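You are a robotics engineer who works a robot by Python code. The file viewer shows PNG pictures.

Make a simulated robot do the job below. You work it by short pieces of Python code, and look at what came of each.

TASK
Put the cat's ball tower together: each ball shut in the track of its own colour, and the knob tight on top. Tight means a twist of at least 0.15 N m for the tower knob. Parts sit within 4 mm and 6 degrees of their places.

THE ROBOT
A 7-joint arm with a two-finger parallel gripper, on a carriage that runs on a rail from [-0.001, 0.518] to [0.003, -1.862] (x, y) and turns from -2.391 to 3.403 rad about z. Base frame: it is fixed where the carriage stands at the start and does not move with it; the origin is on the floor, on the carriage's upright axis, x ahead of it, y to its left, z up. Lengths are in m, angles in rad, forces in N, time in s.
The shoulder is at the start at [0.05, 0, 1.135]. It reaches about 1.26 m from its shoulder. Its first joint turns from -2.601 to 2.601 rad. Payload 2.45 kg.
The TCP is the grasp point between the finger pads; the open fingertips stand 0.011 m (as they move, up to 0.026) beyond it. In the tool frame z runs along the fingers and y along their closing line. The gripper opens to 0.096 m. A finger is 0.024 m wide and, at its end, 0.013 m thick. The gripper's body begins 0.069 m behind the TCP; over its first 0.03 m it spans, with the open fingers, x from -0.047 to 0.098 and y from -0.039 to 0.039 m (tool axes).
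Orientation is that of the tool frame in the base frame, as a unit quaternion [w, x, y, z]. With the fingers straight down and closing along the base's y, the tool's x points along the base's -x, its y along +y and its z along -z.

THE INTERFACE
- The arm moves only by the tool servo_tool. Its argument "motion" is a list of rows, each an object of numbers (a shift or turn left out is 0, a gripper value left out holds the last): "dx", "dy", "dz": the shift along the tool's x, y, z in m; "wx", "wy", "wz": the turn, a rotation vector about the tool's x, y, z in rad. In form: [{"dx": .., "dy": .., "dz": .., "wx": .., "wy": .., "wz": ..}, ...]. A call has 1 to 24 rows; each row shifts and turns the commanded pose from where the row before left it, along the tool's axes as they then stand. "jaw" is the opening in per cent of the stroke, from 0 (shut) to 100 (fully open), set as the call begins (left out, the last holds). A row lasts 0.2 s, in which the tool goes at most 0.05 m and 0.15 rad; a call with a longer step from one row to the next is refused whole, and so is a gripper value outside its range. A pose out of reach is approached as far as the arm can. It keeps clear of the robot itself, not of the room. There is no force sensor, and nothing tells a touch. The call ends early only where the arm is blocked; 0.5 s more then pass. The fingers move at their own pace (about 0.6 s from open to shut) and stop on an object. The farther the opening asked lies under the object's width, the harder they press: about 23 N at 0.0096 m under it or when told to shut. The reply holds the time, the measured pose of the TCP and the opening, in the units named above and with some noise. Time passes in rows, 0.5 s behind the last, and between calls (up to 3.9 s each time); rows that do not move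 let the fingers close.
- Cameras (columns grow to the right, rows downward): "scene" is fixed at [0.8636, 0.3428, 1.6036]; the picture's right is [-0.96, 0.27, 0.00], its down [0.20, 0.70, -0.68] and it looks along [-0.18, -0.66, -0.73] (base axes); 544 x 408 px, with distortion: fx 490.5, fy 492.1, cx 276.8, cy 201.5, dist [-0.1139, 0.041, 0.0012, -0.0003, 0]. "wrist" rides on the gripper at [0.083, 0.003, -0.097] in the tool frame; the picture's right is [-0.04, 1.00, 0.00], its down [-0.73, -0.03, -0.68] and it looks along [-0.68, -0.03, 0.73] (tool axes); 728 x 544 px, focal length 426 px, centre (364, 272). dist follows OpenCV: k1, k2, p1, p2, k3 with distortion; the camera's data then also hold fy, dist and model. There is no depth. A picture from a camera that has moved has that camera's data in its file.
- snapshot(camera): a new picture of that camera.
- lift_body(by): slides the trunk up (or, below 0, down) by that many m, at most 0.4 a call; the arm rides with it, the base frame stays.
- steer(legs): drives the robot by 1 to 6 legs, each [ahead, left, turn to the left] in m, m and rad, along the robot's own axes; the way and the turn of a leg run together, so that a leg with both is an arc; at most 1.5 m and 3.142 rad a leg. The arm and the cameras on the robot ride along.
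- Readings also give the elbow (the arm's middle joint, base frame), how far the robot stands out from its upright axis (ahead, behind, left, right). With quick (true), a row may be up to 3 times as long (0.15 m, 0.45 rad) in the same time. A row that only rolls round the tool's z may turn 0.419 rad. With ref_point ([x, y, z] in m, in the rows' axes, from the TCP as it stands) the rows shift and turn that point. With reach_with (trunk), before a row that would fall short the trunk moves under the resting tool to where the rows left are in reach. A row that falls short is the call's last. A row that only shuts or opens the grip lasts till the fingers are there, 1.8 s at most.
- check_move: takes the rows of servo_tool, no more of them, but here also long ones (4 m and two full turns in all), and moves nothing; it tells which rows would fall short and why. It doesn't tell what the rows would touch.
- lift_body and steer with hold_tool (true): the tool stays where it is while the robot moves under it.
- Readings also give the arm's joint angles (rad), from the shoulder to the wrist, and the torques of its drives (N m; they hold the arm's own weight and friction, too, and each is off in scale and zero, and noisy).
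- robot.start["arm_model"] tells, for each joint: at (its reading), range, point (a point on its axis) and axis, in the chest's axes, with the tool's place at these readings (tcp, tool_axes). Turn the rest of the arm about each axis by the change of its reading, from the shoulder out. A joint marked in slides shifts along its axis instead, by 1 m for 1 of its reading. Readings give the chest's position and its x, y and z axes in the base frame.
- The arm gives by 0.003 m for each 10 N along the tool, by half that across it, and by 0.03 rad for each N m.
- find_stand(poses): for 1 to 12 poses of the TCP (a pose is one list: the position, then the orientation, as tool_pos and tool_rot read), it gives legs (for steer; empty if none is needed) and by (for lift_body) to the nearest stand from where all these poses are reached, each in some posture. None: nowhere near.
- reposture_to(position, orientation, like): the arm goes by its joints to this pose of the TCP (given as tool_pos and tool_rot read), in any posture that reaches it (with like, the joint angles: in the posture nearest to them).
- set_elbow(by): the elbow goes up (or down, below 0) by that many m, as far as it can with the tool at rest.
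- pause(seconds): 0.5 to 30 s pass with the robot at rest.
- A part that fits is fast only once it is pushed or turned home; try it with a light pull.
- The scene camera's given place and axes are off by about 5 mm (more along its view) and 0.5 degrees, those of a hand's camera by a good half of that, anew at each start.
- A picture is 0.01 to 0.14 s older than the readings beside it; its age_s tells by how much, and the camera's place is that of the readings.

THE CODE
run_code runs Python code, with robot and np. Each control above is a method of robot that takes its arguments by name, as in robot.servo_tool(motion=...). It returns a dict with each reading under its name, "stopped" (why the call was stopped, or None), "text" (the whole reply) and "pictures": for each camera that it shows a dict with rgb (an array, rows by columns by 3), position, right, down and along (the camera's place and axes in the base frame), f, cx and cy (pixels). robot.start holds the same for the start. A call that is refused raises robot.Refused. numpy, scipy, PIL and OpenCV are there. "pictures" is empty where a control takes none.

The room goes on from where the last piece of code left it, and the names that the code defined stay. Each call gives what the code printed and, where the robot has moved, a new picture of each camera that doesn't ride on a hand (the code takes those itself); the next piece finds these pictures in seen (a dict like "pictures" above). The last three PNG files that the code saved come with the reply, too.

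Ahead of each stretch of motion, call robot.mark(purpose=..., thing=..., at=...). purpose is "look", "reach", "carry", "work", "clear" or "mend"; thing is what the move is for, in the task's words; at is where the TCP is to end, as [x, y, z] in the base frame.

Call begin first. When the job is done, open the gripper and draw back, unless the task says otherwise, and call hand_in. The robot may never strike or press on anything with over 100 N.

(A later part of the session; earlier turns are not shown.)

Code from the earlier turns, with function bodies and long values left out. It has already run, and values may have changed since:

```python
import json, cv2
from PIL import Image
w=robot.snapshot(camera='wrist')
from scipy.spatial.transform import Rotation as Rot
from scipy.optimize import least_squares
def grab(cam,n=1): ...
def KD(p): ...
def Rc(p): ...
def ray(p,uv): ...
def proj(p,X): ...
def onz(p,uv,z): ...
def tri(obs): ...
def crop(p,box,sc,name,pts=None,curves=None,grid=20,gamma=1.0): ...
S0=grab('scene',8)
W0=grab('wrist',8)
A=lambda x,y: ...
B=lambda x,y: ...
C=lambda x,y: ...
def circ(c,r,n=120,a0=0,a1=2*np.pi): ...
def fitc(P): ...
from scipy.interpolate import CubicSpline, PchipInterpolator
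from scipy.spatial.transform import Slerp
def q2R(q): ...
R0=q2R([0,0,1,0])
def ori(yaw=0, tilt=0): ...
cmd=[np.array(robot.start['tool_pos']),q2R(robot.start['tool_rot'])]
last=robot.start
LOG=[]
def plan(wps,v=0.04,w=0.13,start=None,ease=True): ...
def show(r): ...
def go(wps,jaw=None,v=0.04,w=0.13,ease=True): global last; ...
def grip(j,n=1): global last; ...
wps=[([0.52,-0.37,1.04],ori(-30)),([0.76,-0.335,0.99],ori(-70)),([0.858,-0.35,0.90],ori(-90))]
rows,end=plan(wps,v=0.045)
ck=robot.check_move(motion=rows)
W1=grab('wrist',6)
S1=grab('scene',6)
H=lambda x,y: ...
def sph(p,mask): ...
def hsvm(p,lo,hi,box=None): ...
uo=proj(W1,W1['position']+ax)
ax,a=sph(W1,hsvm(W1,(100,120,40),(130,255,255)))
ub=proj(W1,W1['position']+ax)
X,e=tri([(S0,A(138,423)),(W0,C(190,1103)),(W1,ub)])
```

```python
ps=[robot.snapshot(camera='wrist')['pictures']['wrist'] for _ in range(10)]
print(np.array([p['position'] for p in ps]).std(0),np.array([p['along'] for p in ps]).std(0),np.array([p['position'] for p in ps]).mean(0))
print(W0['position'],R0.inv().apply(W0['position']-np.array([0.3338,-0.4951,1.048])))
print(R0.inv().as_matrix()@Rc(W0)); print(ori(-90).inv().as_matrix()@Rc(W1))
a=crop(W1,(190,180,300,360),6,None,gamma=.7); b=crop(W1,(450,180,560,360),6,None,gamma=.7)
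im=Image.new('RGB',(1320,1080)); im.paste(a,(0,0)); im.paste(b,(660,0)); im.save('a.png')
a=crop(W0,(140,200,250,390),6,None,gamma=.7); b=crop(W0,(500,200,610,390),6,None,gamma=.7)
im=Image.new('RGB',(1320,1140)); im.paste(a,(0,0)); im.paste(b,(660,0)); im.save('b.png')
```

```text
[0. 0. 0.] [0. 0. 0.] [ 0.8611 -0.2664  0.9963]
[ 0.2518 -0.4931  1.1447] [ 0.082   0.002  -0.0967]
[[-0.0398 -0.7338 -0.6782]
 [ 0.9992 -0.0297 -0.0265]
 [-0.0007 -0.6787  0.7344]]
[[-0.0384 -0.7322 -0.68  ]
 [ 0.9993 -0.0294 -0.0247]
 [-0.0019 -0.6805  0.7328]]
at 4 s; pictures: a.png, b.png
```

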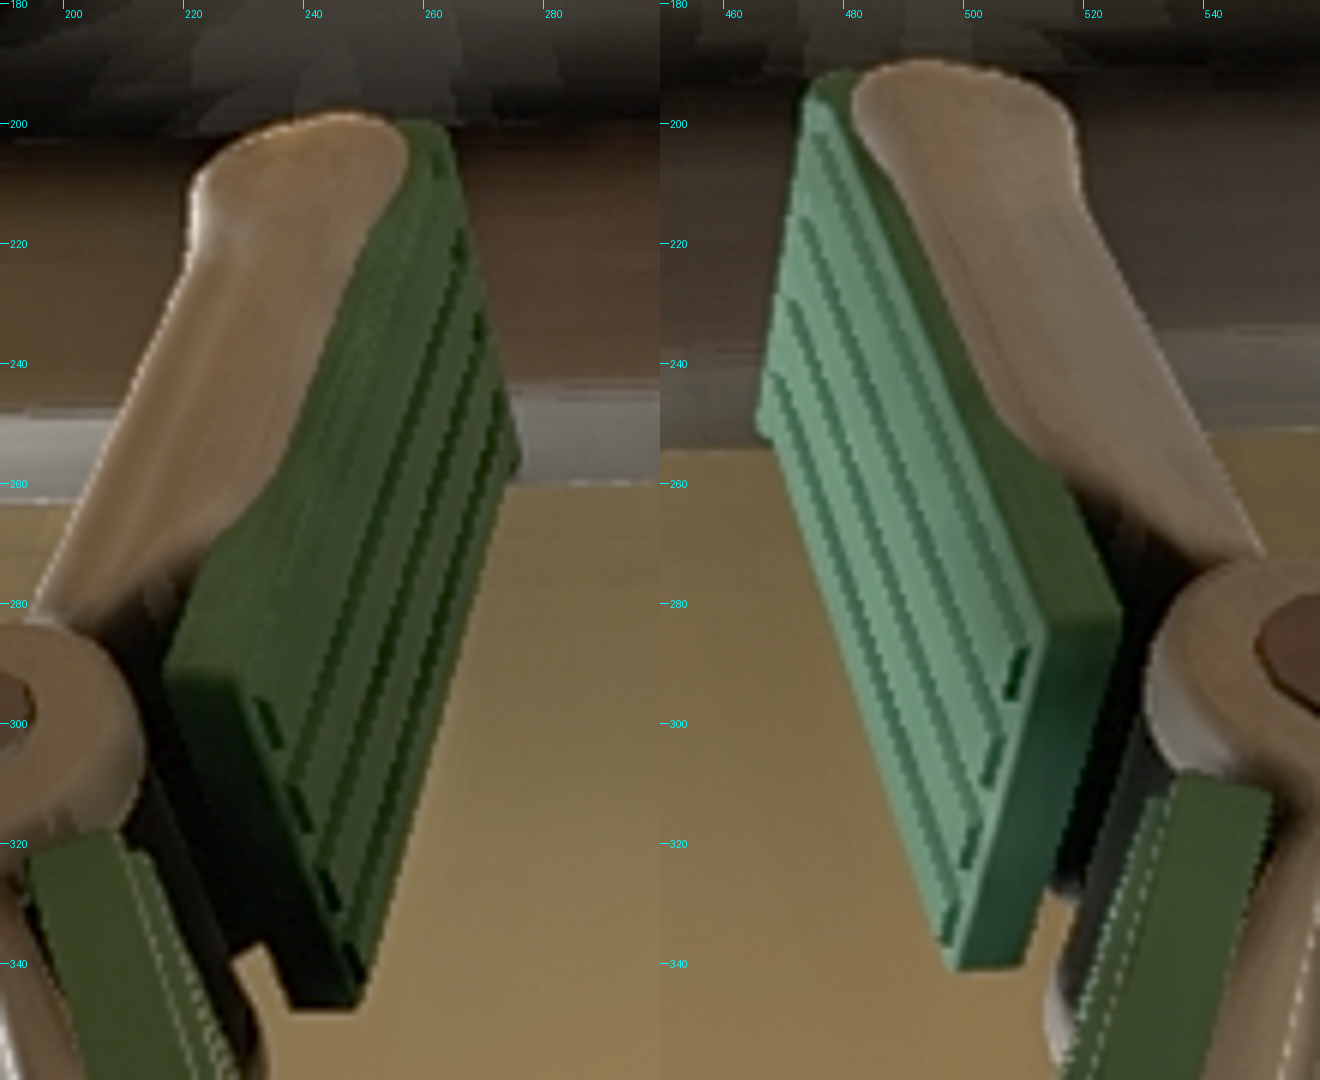

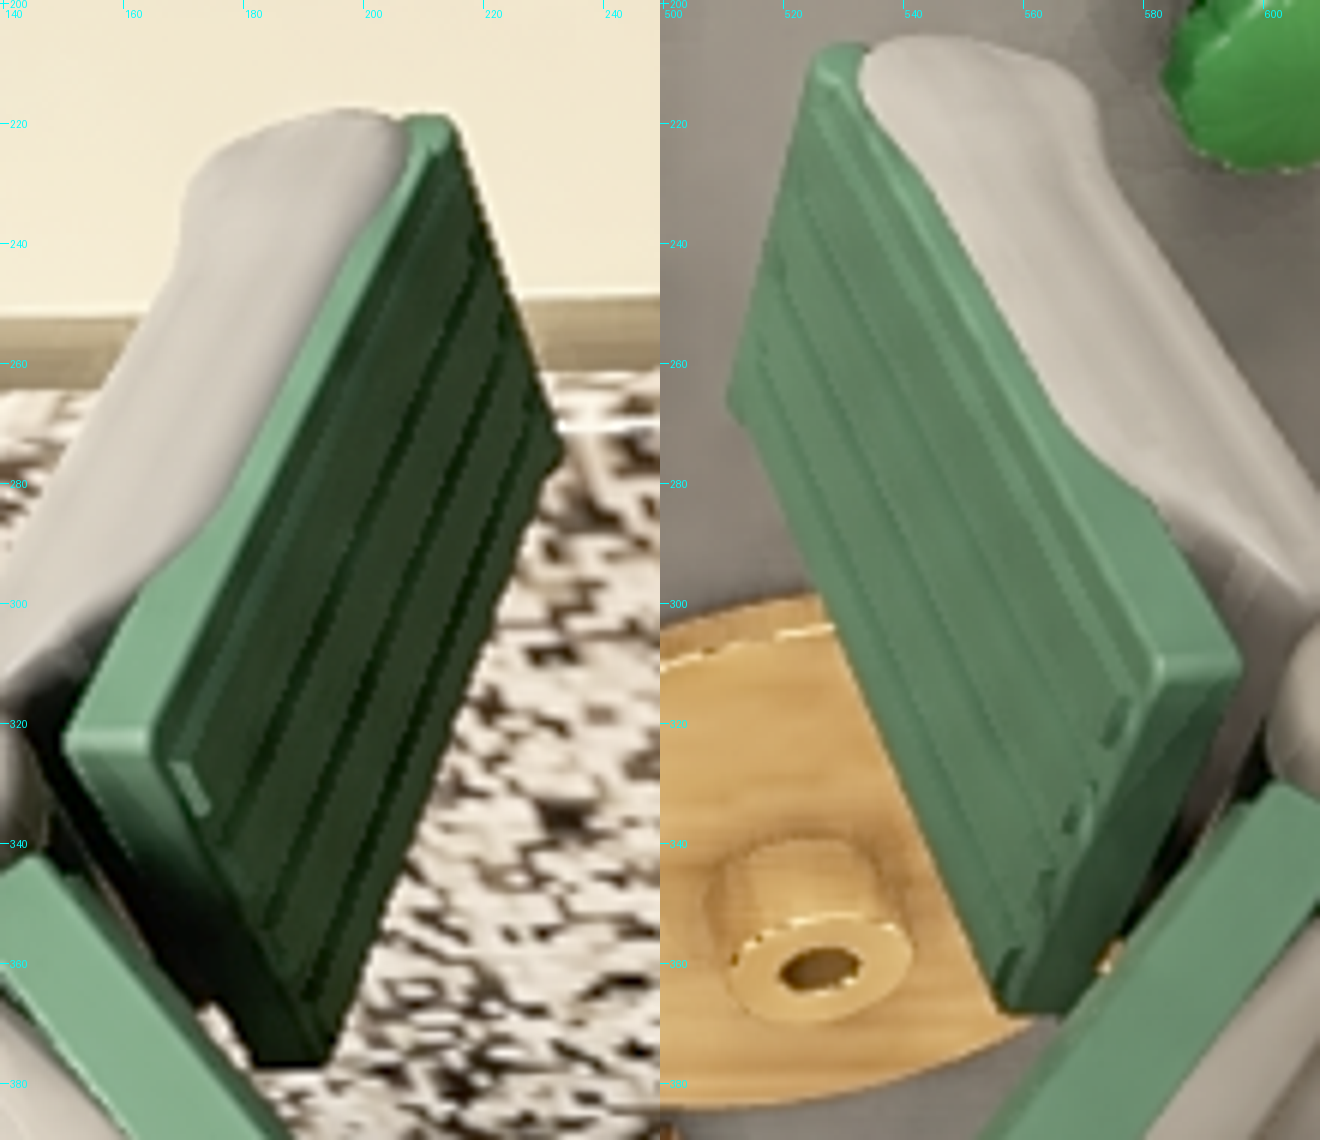

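```python
MT=np.array([0.0826,0.0027,-0.0967]); MR=R0.inv().as_matrix()@Rc(W0)
def toolpose(p):
    R=Rc(p)@MR.T; return np.array(p['position'])-R@MT,R
PIC={'S':S0,'W0':W0,'W1':W1}
PO={ # point observations: name -> list of (pic,uv,sigma)
 'orange':[('S',A(494,221),.4),('W0',C(121,972),.5),('W1',uo,.7)],
 'blueball':[('S',A(138,423),.4),('W0',C(190,1103),.5),('W1',ub,1.5)],
 'corner':[('S',A(600,351),.6),('W0',C(250,874),.8),('W1',H(611,38),1.2)],
 'c2':[('S',A(305,520),.6),('W0',C(312,1020),.8)],
 'c3':[('S',A(220,415),.6),('W0',C(178,1050),1.),('W1',H(1204,58),1.2)],
 'ring1':[('S',A(491,325),.5),('W0',C(197,942),.8),('W1',H(773,116),1.5)],
 'lidhole':[('S',A(902,250),.4),('W0',C(346,766),.5),('W1',H(42,62),2)],
 'tcorner':[('S',A(18,278),1),('W1',H(1338,372),2)],
 'liptop':[('S',(1088/3-.5,512/3-.5),1),('W0',C(158,72),1)],
 'knob':[('S',B(602,240),1),('W0',C(668,168),2)],
 'tip':[('S',A(492,640),.6),('W0',C(920,1322),1)],
}
cr=lambda x0,y0,sc,pts:[(x0+x/sc-.5,y0+y/sc-.5) for x,y in pts]
FO={'W1':(0.069,cr(190,180,6,[(443,124),(521,462),(238,678),(358,1008)]),cr(450,180,6,[(145,78),(97,432),(387,627),(297,968)])),
    'W0':(0.096,cr(140,200,6,[(450,120),(564,448),(153,740),(330,1066)]),cr(500,200,6,[(155,55),(67,400),(500,663),(343,1012)]))}
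def mk(p,pos,R):
    q=dict(p); q['position']=pos; q['right'],q['down'],q['along']=R.T; return q
def corr(name,P,p=None):
    p=p if p is not None else PIC[name]
    if 'dist' in p:
        return mk(p,np.array(S0['position'])+Rc(S0)@P['sc'][:3],Rc(S0)@Rot.from_rotvec(P['sc'][3:]).as_matrix())
    t,R=toolpose(p); n=P.get('n'+str(name),np.zeros(6))
    t=t+n[:3]; R=Rot.from_rotvec(n[3:]).as_matrix()@R
    return mk(p,t+R@(MT+P['wm'][:3]),R@MR@Rot.from_rotvec(P['wm'][3:]).as_matrix())
def toolcam(P): return mk(W0,MT+P['wm'][:3],MR@Rot.from_rotvec(P['wm'][3:]).as_matrix())
PAR={'sc':np.zeros(6),'wm':np.zeros(6),'pad':np.array([.011,.011,.04,0])}
CO=[] # circle observations: (pic, fn(P)->(c,r), uv array, sigma)
EXTRA=[]
def circres(cam,c,r,uv):
    X=onz(cam,uv,c[2]); d=X[:,:2]-c[:2]; rr=np.linalg.norm(d,axis=1); n=d/rr[:,None]
    Y=np.c_[c[:2]+n*r,np.full(len(n),c[2])]; Y2=Y+np.c_[-n[:,1],n[:,0],np.zeros(len(n))]*1e-4
    u=proj(cam,Y); t=proj(cam,Y2)-u; t/=np.linalg.norm(t,axis=1,keepdims=True)
    return (uv-u)[:,0]*t[:,1]-(uv-u)[:,1]*t[:,0]
def resid(P,verbose=False):
    cams={k:corr(k,P) for k in PIC}; out=[]
    out.append(P['sc']/np.array([.004,.004,.008,.007,.007,.007])); out.append(P['wm']/np.array([.003]*3+[.005]*3))
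    for k in PIC:
        if 'n'+k in P: out.append(P['n'+k]/np.array([.0005]*3+[.002]*3))
    for n,ob in PO.items():
        for k,uv,s in ob:
            e=proj(cams[k],P['p'+n])-np.array(uv); out.append(e/s)
            if verbose and np.abs(e/s).max()>1.5: print('  ',n,k,e)
    tc=toolcam(P); a1,a2,L,do=P['pad']
    for k,(o,l,r) in FO.items():
        z=P['z'+k][0]
        for sg,uv in ((-1,l),(1,r)):
            y=sg*(o+do)/2
            e=proj(tc,[[a1,y,z],[-a1,y,z],[a2,y,z-L],[-a2,y,z-L]])-np.array(uv); out.append(e.ravel()/1.2)
            if verbose: print('  finger',k,e.ravel().round(1))
    out.append([(P['zW0'][0]-.0105)/.001,do/.001])
    for k,fn,uv,s in CO:
        c,r=fn(P); e=circres(cams[k],c,r,uv); out.append(e/s/np.sqrt(max(1,len(e)/8)))
        if verbose: print('  circle',k,c,round(r,4),len(e),'mean %.2f rms %.2f'%(e.mean(),np.sqrt((e**2).mean())))
    for f in EXTRA: out.append(np.atleast_1d(f(P,cams)))
    return np.concatenate(out)
def solve(verbose=True):
    for k,p in PIC.items():
        if 'dist' not in p: PAR.setdefault('n'+k,np.zeros(6))
    for n,ob in PO.items():
        if 'p'+n not in PAR: PAR['p'+n]=tri([(corr(k,PAR),uv) for k,uv,s in ob])[0]
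    for k in FO: PAR.setdefault('z'+k,np.array([.015]))
    keys=list(PAR); ix=np.cumsum([0]+[len(PAR[k]) for k in keys])
    un=lambda x:{k:x[ix[i]:ix[i+1]] for i,k in enumerate(keys)}
    s=least_squares(lambda x:resid(un(x)),np.concatenate([PAR[k] for k in keys]),x_scale=.001,loss='soft_l1',f_scale=2,max_nfev=25)
    PAR.update(un(s.x.copy())); sd=un(np.sqrt(np.diag(np.linalg.pinv(s.jac.T@s.jac))))
    resid(PAR,verbose); print('cost',s.cost,len(s.fun),len(s.x))
    for k in keys:
        if k[0]!='n' or verbose: print(k,PAR[k],'sd',sd[k])
solve()
```

```text
finger W1 [-2.   0.1 -1.8 -0.9  2.7  0.3  2.4  0.9]
  finger W1 [ 4.  -0.1  3.  -2.3 -2.9  0.4 -3.1  1.1]
  finger W0 [-2.1 -1.  -2.1  0.2  0.9 -0.2  0.8  0.4]
  finger W0 [ 3.6 -1.3  3.3 -0.7 -1.8  0.9 -1.1  0.5]
cost 37.48089102914607 114 63
sc [-0.0014 -0.0003 -0.002  -0.0034  0.0007  0.0044] sd [0.0034 0.0034 0.0053 0.0034 0.0033 0.0042]
wm [ 0.0027 -0.0011 -0.0008  0.0102 -0.0023  0.0013] sd [0.0009 0.0003 0.0013 0.0028 0.0023 0.0018]
pad [0.0116 0.0112 0.0418 0.0004] sd [0.0002 0.0002 0.0005 0.0008]
nW0 [ 0.0001 -0.0001  0.0001 -0.0005 -0.0014 -0.0009] sd [0.0005 0.0005 0.0005 0.002  0.0021 0.0018]
nW1 [-0.0001  0.0001 -0.0001  0.0002  0.0003  0.0005] sd [0.0005 0.0005 0.0005 0.002  0.002  0.0019]
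porange [ 0.8591 -0.3571  0.8037] sd [0.0007 0.001  0.0019]
pblueball [ 0.992  -0.3089  0.7936] sd [0.0014 0.0012 0.0023]
pcorner [ 0.8319 -0.3069  0.7797] sd [0.0008 0.001  0.0021]
pc2 [ 0.9417 -0.2621  0.782 ] sd [0.0015 0.0015 0.0025]
pc3 [ 0.9652 -0.3158  0.7811] sd [0.0013 0.0012 0.0026]
pring1 [ 0.8677 -0.3227  0.7872] sd [0.0009 0.0011 0.0022]
plidhole [ 0.7227 -0.3007  0.8081] sd [0.001  0.001  0.0016]
ptcorner [ 1.0327 -0.4007  0.7785] sd [0.0032 0.0031 0.0046]
pliptop [ 0.4489 -0.4024  0.8202] sd [0.002  0.0013 0.0029]
pknob [ 0.4954 -0.2672  0.7966] sd [0.0022 0.0021 0.0027]
ptip [ 0.8844 -0.1054  0.9244] sd [0.0015 0.0016 0.0023]
zW1 [0.02] sd [0.001]
zW0 [0.0106] sd [0.001]
at 4 s; pictures: none, as the robot has not moved
```

```python
PAR['taper']=np.array([0.0005])
def resid(P,verbose=False):
    cams={k:corr(k,P) for k in PIC}; out=[]
    out.append(P['sc']/np.array([.004,.004,.008,.007,.007,.007])); out.append(P['wm']/np.array([.003]*3+[.005]*3))
    for k in PIC:
        if 'n'+k in P: out.append(P['n'+k]/np.array([.0005]*3+[.002]*3))
    for n,ob in PO.items():
        for k,uv,s in ob:
            e=proj(cams[k],P['p'+n])-np.array(uv); out.append(e/s)
            if verbose and np.abs(e/s).max()>1.5: print('  ',n,k,e)
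    tc=toolcam(P); a1,a2,L,do=P['pad']; tp=P['taper'][0]
    for k,(o,l,r) in FO.items():
        z=P['z'+k][0]
        for sg,uv in ((-1,l),(1,r)):
            y=sg*(o+do)/2; y2=y+sg*tp
            e=proj(tc,[[a1,y,z],[-a1,y,z],[a2,y2,z-L],[-a2,y2,z-L]])-np.array(uv); out.append(e.ravel()/1.2)
            if verbose: print('  finger',k,e.ravel().round(1))
    out.append([(P['zW0'][0]-.0105)/.001,do/.001])
    for k,fn,uv,s in CO:
        c,r=fn(P); e=circres(cams[k],c,r,uv); out.append(e/s/np.sqrt(max(1,len(e)/8)))
        if verbose: print('  circle',k,c,round(r,4),len(e),'mean %.2f rms %.2f'%(e.mean(),np.sqrt((e**2).mean())))
    for f in EXTRA: out.append(np.atleast_1d(f(P,cams)))
    return np.concatenate(out)
solve()
c=corr('W1',PAR)
ax,a=sph(c,hsvm(W1,(0,215,90),(16,255,255),(325,100,415,192)));print(np.linalg.norm(PAR['porange']-c['position'])*np.sin(a))
ax,a=sph(c,hsvm(W1,(100,120,40),(130,255,255)));print(np.linalg.norm(PAR['pblueball']-c['position'])*np.sin(a))
```

```text
finger W1 [ 0.2  0.5  0.3 -0.2  0.   0.   0.   0.3]
  finger W1 [ 1.4  0.5  0.5 -1.4 -0.3 -0.1 -0.9  0.3]
  finger W0 [ 0.7 -0.4  0.6  1.1 -0.8 -0.4 -0.6 -0.3]
  finger W0 [ 0.3 -0.5  0.   0.4 -0.3  0.5  0.1 -0.3]
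cost 8.441922343126544 114 64
sc [-0.0013 -0.     -0.0013 -0.0032  0.0006  0.0068] sd [0.0034 0.0034 0.0053 0.0034 0.0033 0.0043]
wm [ 0.0047 -0.0012 -0.0016  0.0051 -0.0008  0.0016] sd [0.0008 0.0003 0.0013 0.0027 0.0022 0.0017]
pad [ 0.0119  0.0114  0.0417 -0.0003] sd [0.0002 0.0002 0.0004 0.0007]
nW0 [ 0.     -0.0001 -0.0001 -0.0008  0.0005 -0.0005] sd [0.0005 0.0005 0.0005 0.002  0.0019 0.0017]
nW1 [-0.      0.0001  0.0001  0.0002  0.0001  0.0003] sd [0.0005 0.0005 0.0005 0.002  0.002  0.0019]
porange [ 0.8594 -0.3557  0.8059] sd [0.0006 0.001  0.0018]
pblueball [ 0.9915 -0.3077  0.7965] sd [0.0013 0.0011 0.0023]
pcorner [ 0.8322 -0.3058  0.7819] sd [0.0008 0.001  0.0021]
pc2 [ 0.9416 -0.2608  0.7848] sd [0.0015 0.0015 0.0025]
pc3 [ 0.9648 -0.3145  0.7839] sd [0.0013 0.0012 0.0026]
pring1 [ 0.8678 -0.3215  0.7896] sd [0.0008 0.0011 0.0022]
plidhole [ 0.7233 -0.2996  0.8096] sd [0.001  0.001  0.0016]
ptcorner [ 1.032  -0.399   0.7817] sd [0.0031 0.0031 0.0045]
pliptop [ 0.449  -0.4016  0.8201] sd [0.002  0.0013 0.0029]
pknob [ 0.4958 -0.266   0.7971] sd [0.0022 0.0021 0.0027]
ptip [ 0.8845 -0.1039  0.9273] sd [0.0014 0.0016 0.0023]
zW1 [0.0202] sd [0.001]
zW0 [0.0107] sd [0.001]
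taper [0.0017] sd [0.0002]
0.018352523172000354
0.018586643014129968
at 4 s; pictures: none, as the robot has not moved
```

```python
robot.mark(purpose='reach',thing='orange ball',at=[0.8594,-0.3555,0.820])
go([([0.8594,-0.3555,0.85],ori(-90)),([0.8594,-0.3555,0.820],ori(-90))],jaw=60,v=0.025)
grip(28)
W2=grab('wrist',4); S2=grab('scene',4)
Image.fromarray(W2['rgb']).resize((1456,1088),Image.BICUBIC).save('a.png')
```

```text
t 5.0 stopped None pos [0.8588, -0.355, 0.8183] err mm [-0.6  0.5 -1.7] rot err [-0.0028 -0.0028 -0.    ] open 0.058
   q [0.412, 1.457, 0.229, 0.201, -0.002, -1.457, 1.157] tau [2.2, 30.31, -4.1, -3.38, 0.23, -0.11, 0.16]
t 5.7 stopped None pos [0.8589, -0.3551, 0.8184] err mm [-0.5  0.4 -1.6] rot err [-0.0028 -0.0028 -0.    ] open 0.0371
   q [0.412, 1.457, 0.229, 0.201, -0.002, -1.457, 1.157] tau [2.36, 30.6, -4.71, -3.8, 0.31, -0.24, 0.27]
at 6 s; pictures: scene, a.png
```

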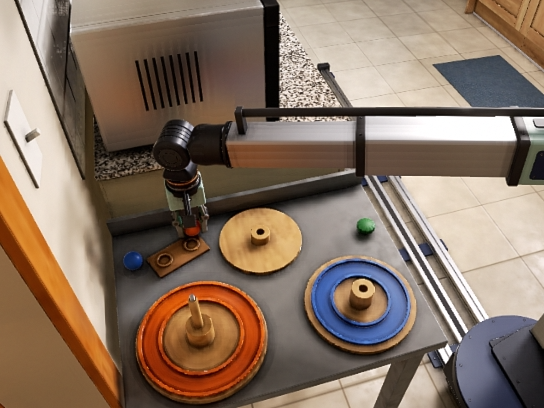

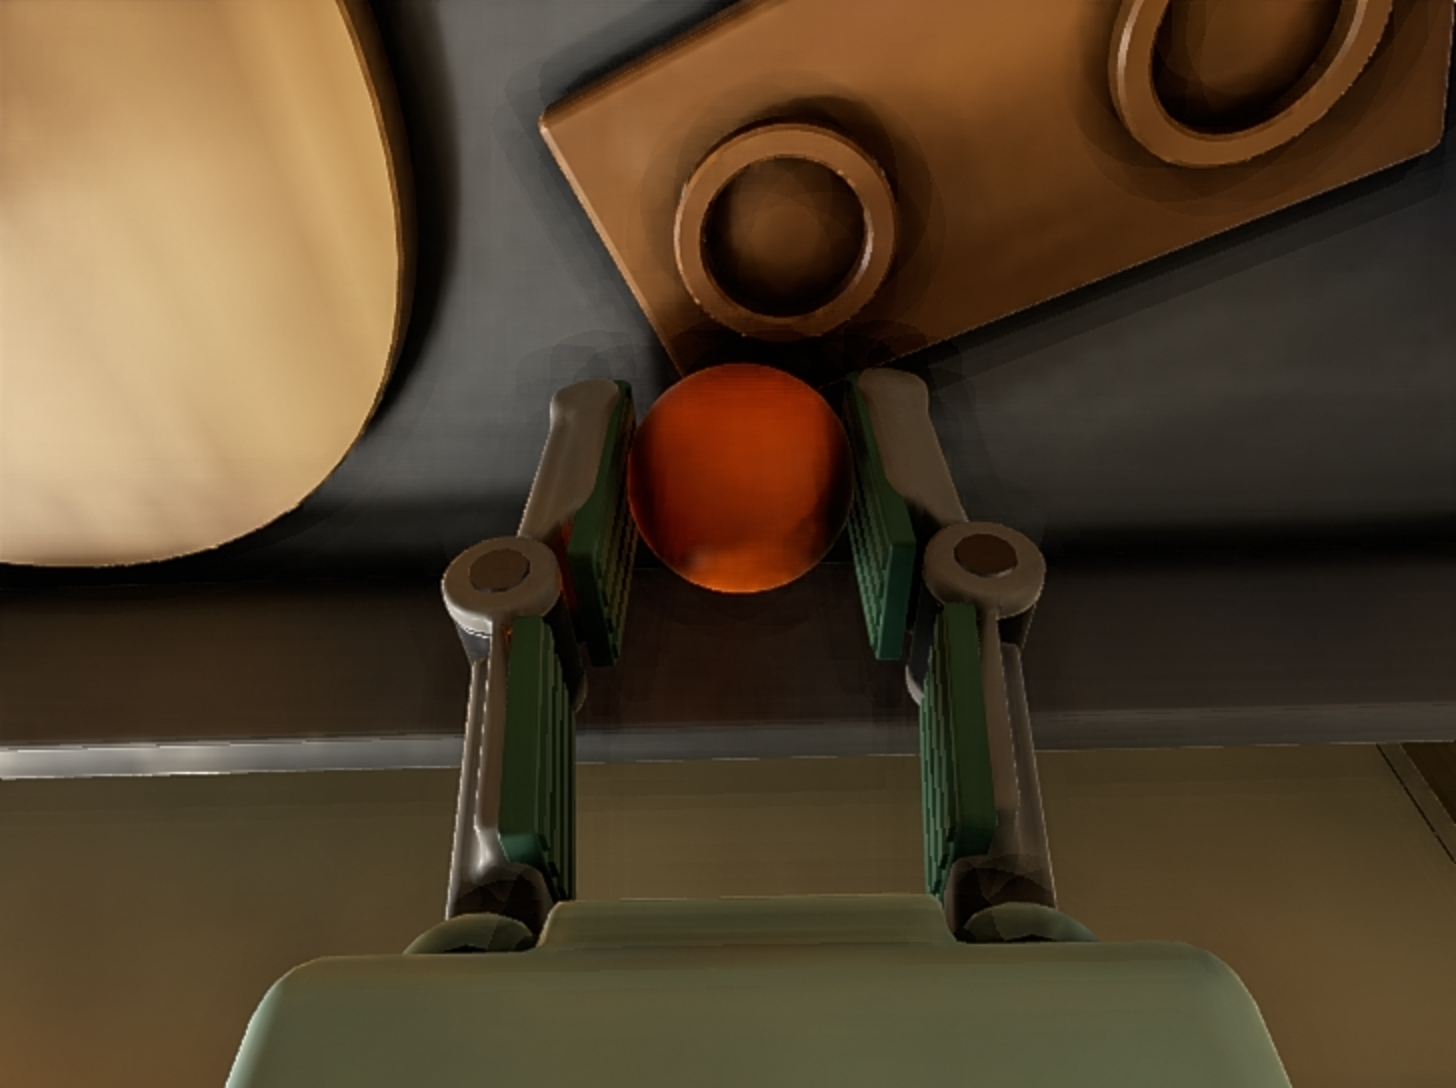

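```python
robot.mark(purpose='carry',thing='orange ball',at=[0.792,-0.104,0.826])
go([([0.857,-0.35,0.875],ori(-88)),([0.815,-0.24,0.945],ori(-42)),([0.789,-0.108,0.95],ori(0))],v=0.04)
W3=grab('wrist',6); S3=grab('scene',6)
Image.fromarray(W3['rgb']).resize((1456,1088),Image.BICUBIC).save('a.png')
crop(S3,(110,170,350,408),5,'b.png')
```

```text
t 9.2 stopped None pos [0.7894, -0.1075, 0.9485] err mm [ 0.4  0.5 -1.5] rot err [ 0.002 -0.002 -0.002] open 0.0371
   q [0.145, 1.611, 0.155, 0.131, 0.005, -1.609, -0.143] tau [1.7, 25.85, 1.94, 1.72, 0.25, -0.19, 0.14]
at 9 s; pictures: scene, a.png, b.png
```

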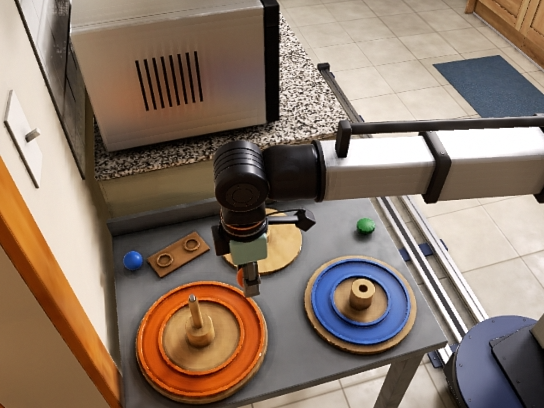

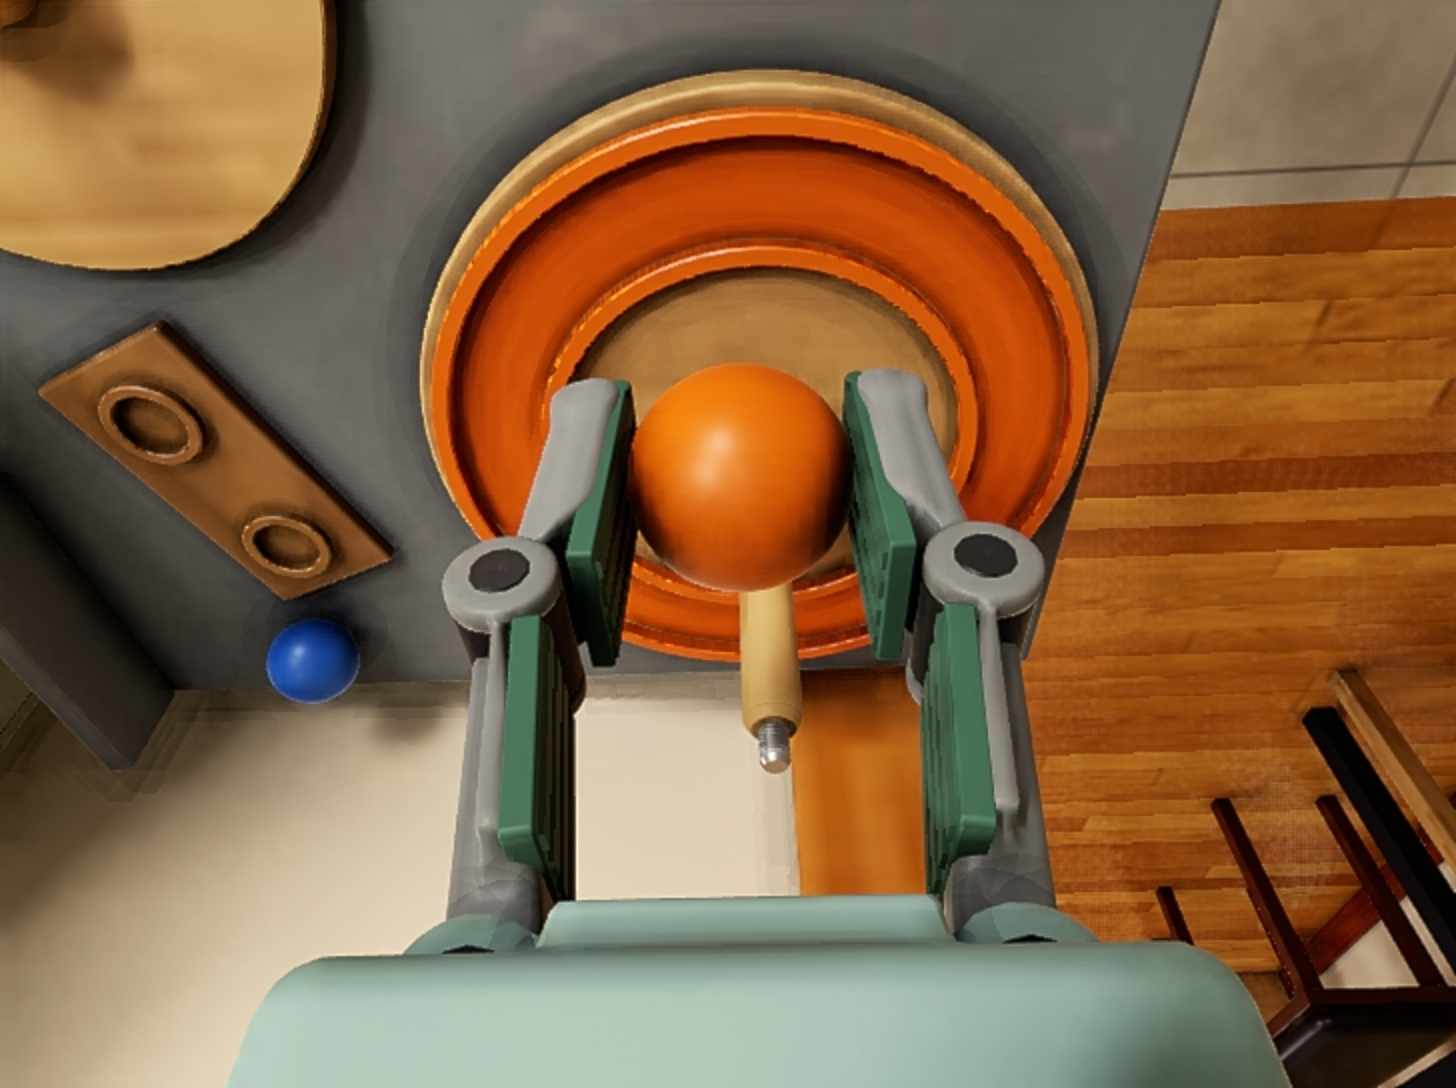

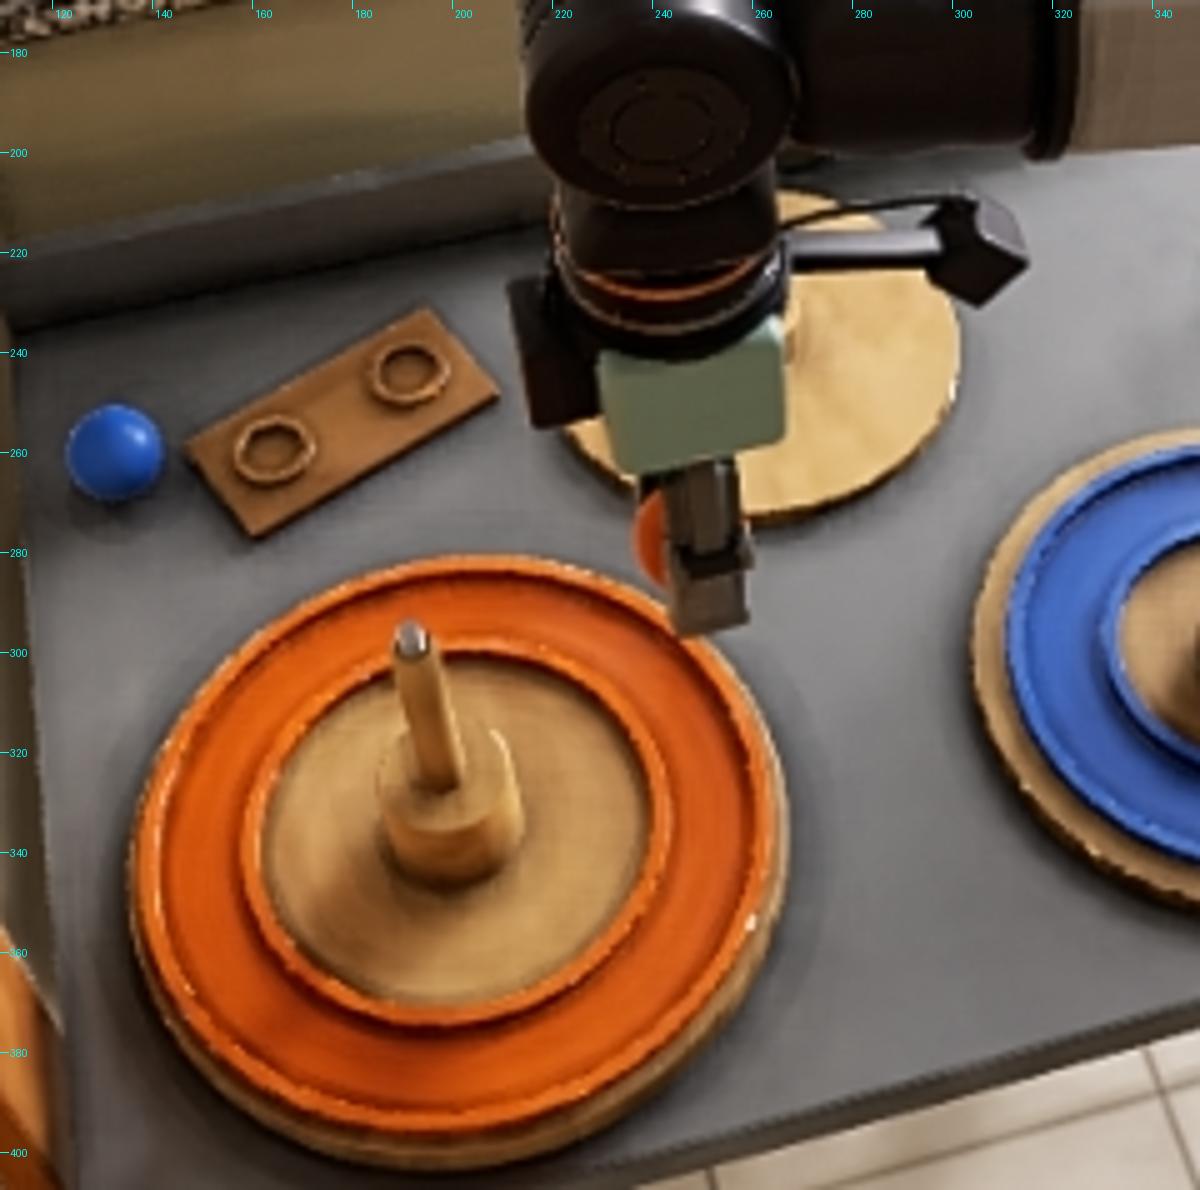

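```python
crop(W3,(350,300,430,400),10,'a.png',grid=10)
crop(W3,(0,145,220,370),6,'b.png',gamma=.8)
crop(S0,(175,285,225,355),16,'c.png',grid=5)
```

```text
at 9 s; pictures: a.png, b.png, c.png
```

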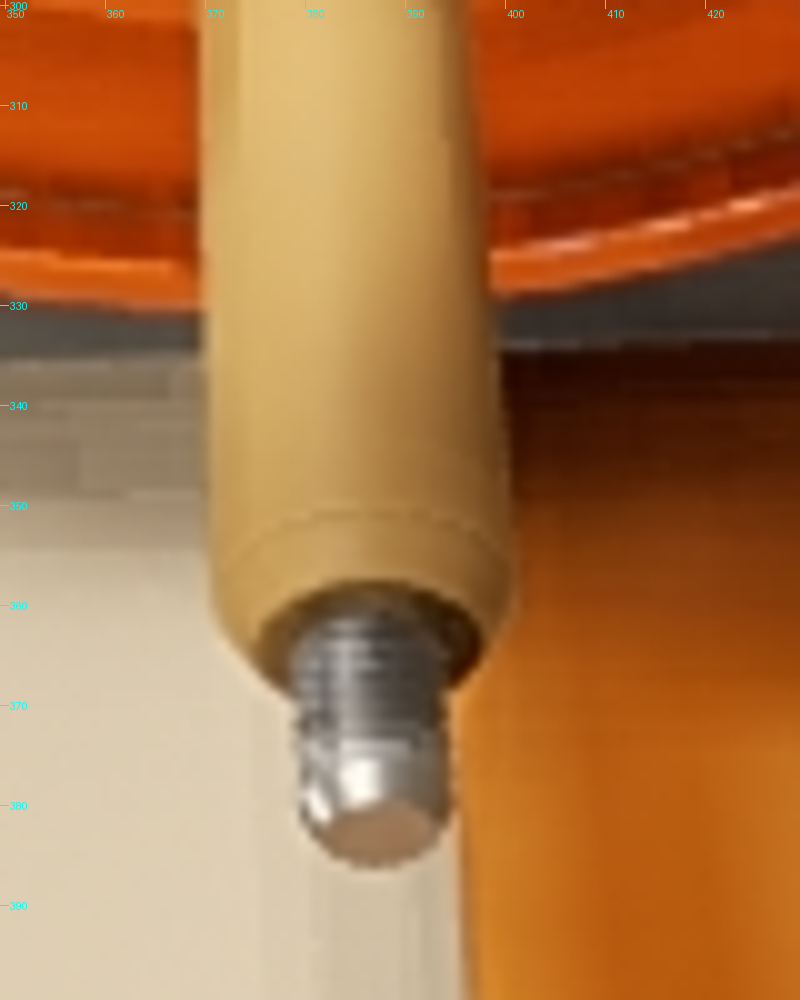

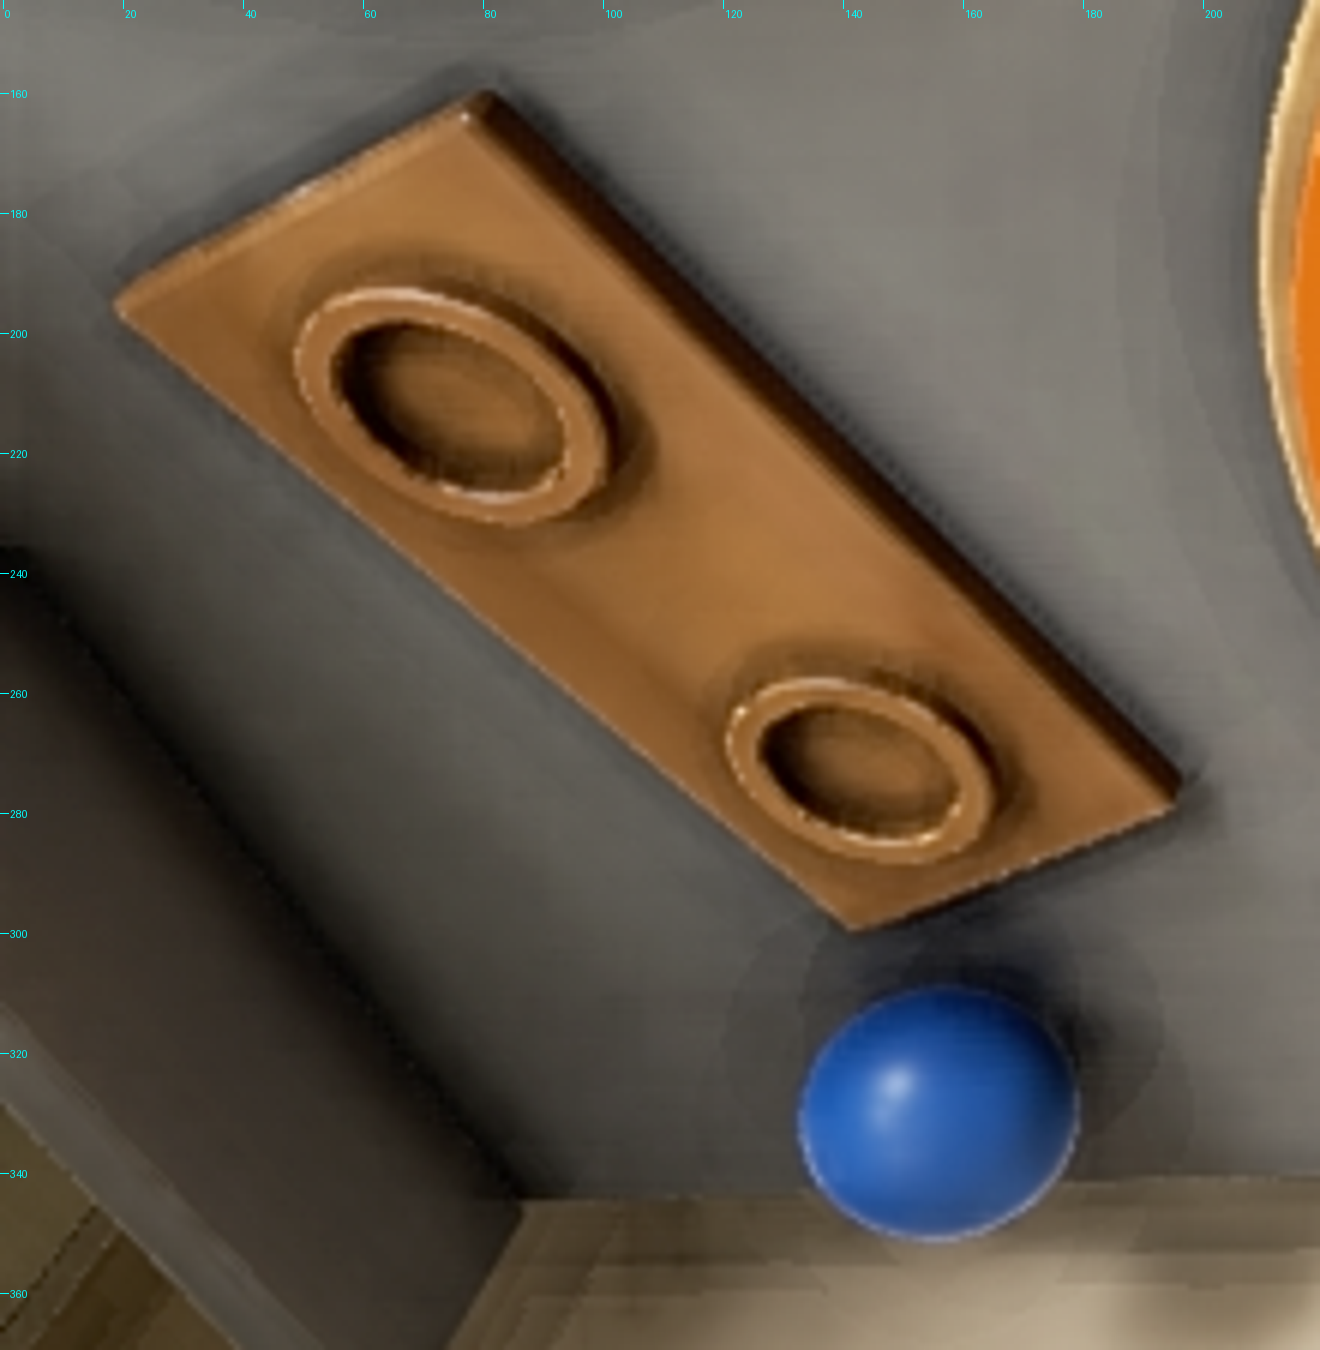

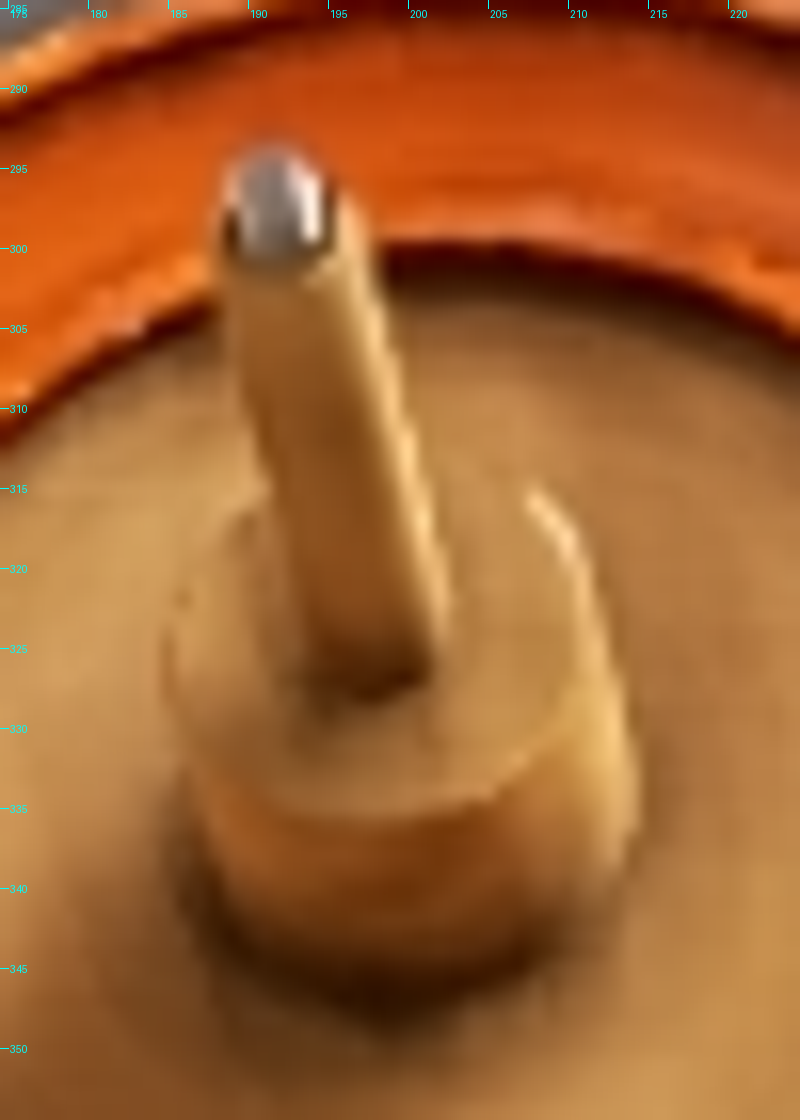

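```python
PIC['W2']=W2; PIC['W3']=W3
D=lambda x,y:(x/6-.5,145+y/6-.5)
ax,a=sph(W3,hsvm(W3,(100,120,40),(130,255,255),(120,300,190,360)))
PO['blueball'].append(('W3',proj(W3,W3['position']+ax),.6))
PO['corner']+=[('W3',D(466,114),.8),('W2',H(541,127),1.5)]
PO['c2'].append(('W3',D(1174,806),.8)); PO['c3']+=[('W3',D(853,932),.8),('W2',H(1442,146),2)]
PO['c4']=[('W3',D(113,310),.8),('S',(110+428/5-.5,170+306/5-.5),.6)]
PO['ring1']+=[('W3',D(452,407),.8),('W2',H(785,236),2)]
PO['tcorner'].append(('W3',D(524,1200),1))
PO['tip']=[('S',(175+272/16-.5,285+185/16-.5),.5),('W0',C(920,1322),1),('W3',(350+378/10-.5,300+833/10-.5),.5)]
PO['orange'].append(('W2',H(741,479),1.5))
solve()
def polar(cam,c,r0,r1,name=None,dr=.0002,n=720):
    t=np.linspace(0,2*np.pi,n,endpoint=False); r=np.arange(r0,r1,dr)
    X=np.stack([c[0]+np.outer(r,np.cos(t)),c[1]+np.outer(r,np.sin(t)),np.full((len(r),n),c[2])],-1)
    uv=proj(cam,X.reshape(-1,3)).reshape(len(r),n,2).astype(np.float32)
    return cv2.remap(cam['rgb'],uv[...,0],uv[...,1],cv2.INTER_CUBIC)
c=np.r_[PAR['ptip'][:2],0.800]
im=np.vstack([polar(corr(k,PAR),c,.06,.13,n=1080) for k in ['S','W3','W0']])
for i in range(0,1050,50): im[i,::6]=(0,255,255)
Image.fromarray(im).save('a.png')
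```

```text
corner W0 [0.0267 1.4584]
  finger W1 [ 0.1  0.5  0.2 -0.2 -0.1  0.  -0.1  0.3]
  finger W1 [ 1.4  0.5  0.4 -1.4 -0.2 -0.2 -0.8  0.2]
  finger W0 [ 0.7 -0.3  0.7  1.2 -0.7 -0.3 -0.5 -0.2]
  finger W0 [ 0.1 -0.5 -0.1  0.4 -0.3  0.5  0.  -0.4]
cost 15.709723920925267 152 79
sc [-0.0014  0.0005 -0.0028 -0.0027  0.0008  0.0053] sd [0.0032 0.0031 0.0044 0.003  0.0031 0.0038]
wm [ 0.005  -0.0012 -0.0019  0.0048 -0.0004  0.0019] sd [0.0006 0.0003 0.0011 0.0022 0.0019 0.0015]
pad [ 0.012   0.0115  0.0418 -0.    ] sd [0.0002 0.0002 0.0004 0.0005]
nW0 [ 0.     -0.      0.     -0.0002  0.0002  0.0004] sd [0.0005 0.0005 0.0005 0.0018 0.0017 0.0016]
nW1 [-0.      0.0005 -0.      0.001   0.0004  0.0008] sd [0.0004 0.0005 0.0004 0.002  0.0019 0.0018]
porange [ 0.8595 -0.3548  0.8063] sd [0.0005 0.0008 0.0015]
pblueball [ 0.9915 -0.3067  0.7968] sd [0.001  0.0009 0.0017]
pcorner [ 0.8325 -0.3048  0.7844] sd [0.0005 0.0007 0.0016]
pc2 [ 0.942  -0.2589  0.7851] sd [0.0012 0.001  0.0019]
pc3 [ 0.9646 -0.3133  0.7852] sd [0.0011 0.0009 0.0018]
pring1 [ 0.8676 -0.3206  0.7907] sd [0.0006 0.0008 0.0016]
plidhole [ 0.7234 -0.2988  0.8101] sd [0.0008 0.0007 0.0014]
ptcorner [ 1.034  -0.4003  0.7782] sd [0.0027 0.0026 0.0032]
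pliptop [ 0.4487 -0.4012  0.8207] sd [0.0018 0.0012 0.0028]
pknob [ 0.4955 -0.2655  0.7978] sd [0.0021 0.0019 0.0027]
ptip [ 0.8845 -0.1025  0.9283] sd [0.0012 0.0006 0.0014]
zW1 [0.0203] sd [0.001]
zW0 [0.0107] sd [0.001]
taper [0.0017] sd [0.0002]
nW2 [ 0.0001 -0.0004  0.0001 -0.0002 -0.0001 -0.001 ] sd [0.0004 0.0004 0.0005 0.002  0.002  0.002 ]
nW3 [-0.0002 -0.     -0.     -0.     -0.0003 -0.0005] sd [0.0005 0.0005 0.0005 0.0017 0.0018 0.0018]
pc4 [ 0.8541 -0.3561  0.788 ] sd [0.0014 0.0025 0.0029]
at 9 s; pictures: a.png
```

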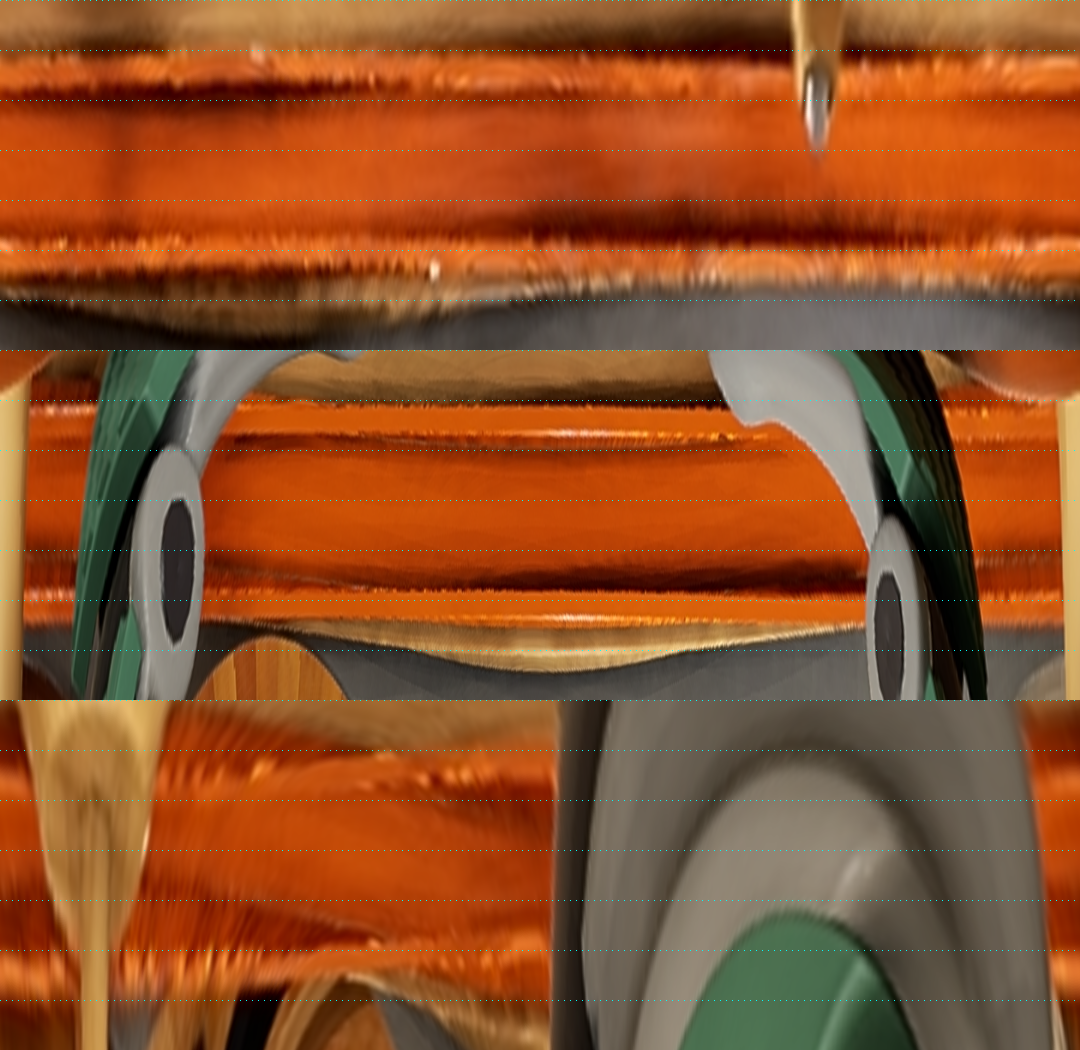

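```python
tc=toolcam(PAR); q=dict(tc); q['rgb']=W3['rgb']
X=tc['position']+ray(tc,H(741,478))*0.0185/np.sin(np.arctan(56/426)); print('ball in tool',X, onz(tc,H(741,478),0.0125))
go([([0.7915,-0.1027,0.87],ori(0)),([0.7915,-0.1027,0.8275],ori(0))],v=0.028)
robot.mark(purpose='clear',thing='orange ball',at=[0.7915,-0.1027,0.8275])
grip(56)
W4=grab('wrist',6); S4=grab('scene',4)
Image.fromarray(W4['rgb']).resize((1456,1088),Image.BICUBIC).save('a.png')
```

```text
ball in tool [0.0003 0.     0.0133] [0.0009 0.     0.0125]
t 10.9 stopped None pos [0.792, -0.1009, 0.8264] err mm [ 0.5  1.8 -1.1] rot err [ 0.    -0.002 -0.002] open 0.0371
   q [0.136, 1.449, 0.159, 0.134, 0.003, -1.447, -0.134] tau [2.44, 25.95, -4.77, -4.13, 0.26, -0.15, 0.22]
t 11.9 stopped None pos [0.7921, -0.1009, 0.8263] err mm [ 0.6  1.8 -1.2] rot err [ 0.    -0.002 -0.002] open 0.0536
   q [0.136, 1.449, 0.159, 0.134, 0.003, -1.447, -0.134] tau [1.91, 25.96, -5.53, -3.38, 0.14, -0.09, 0.21]
at 12 s; pictures: scene, a.png
```

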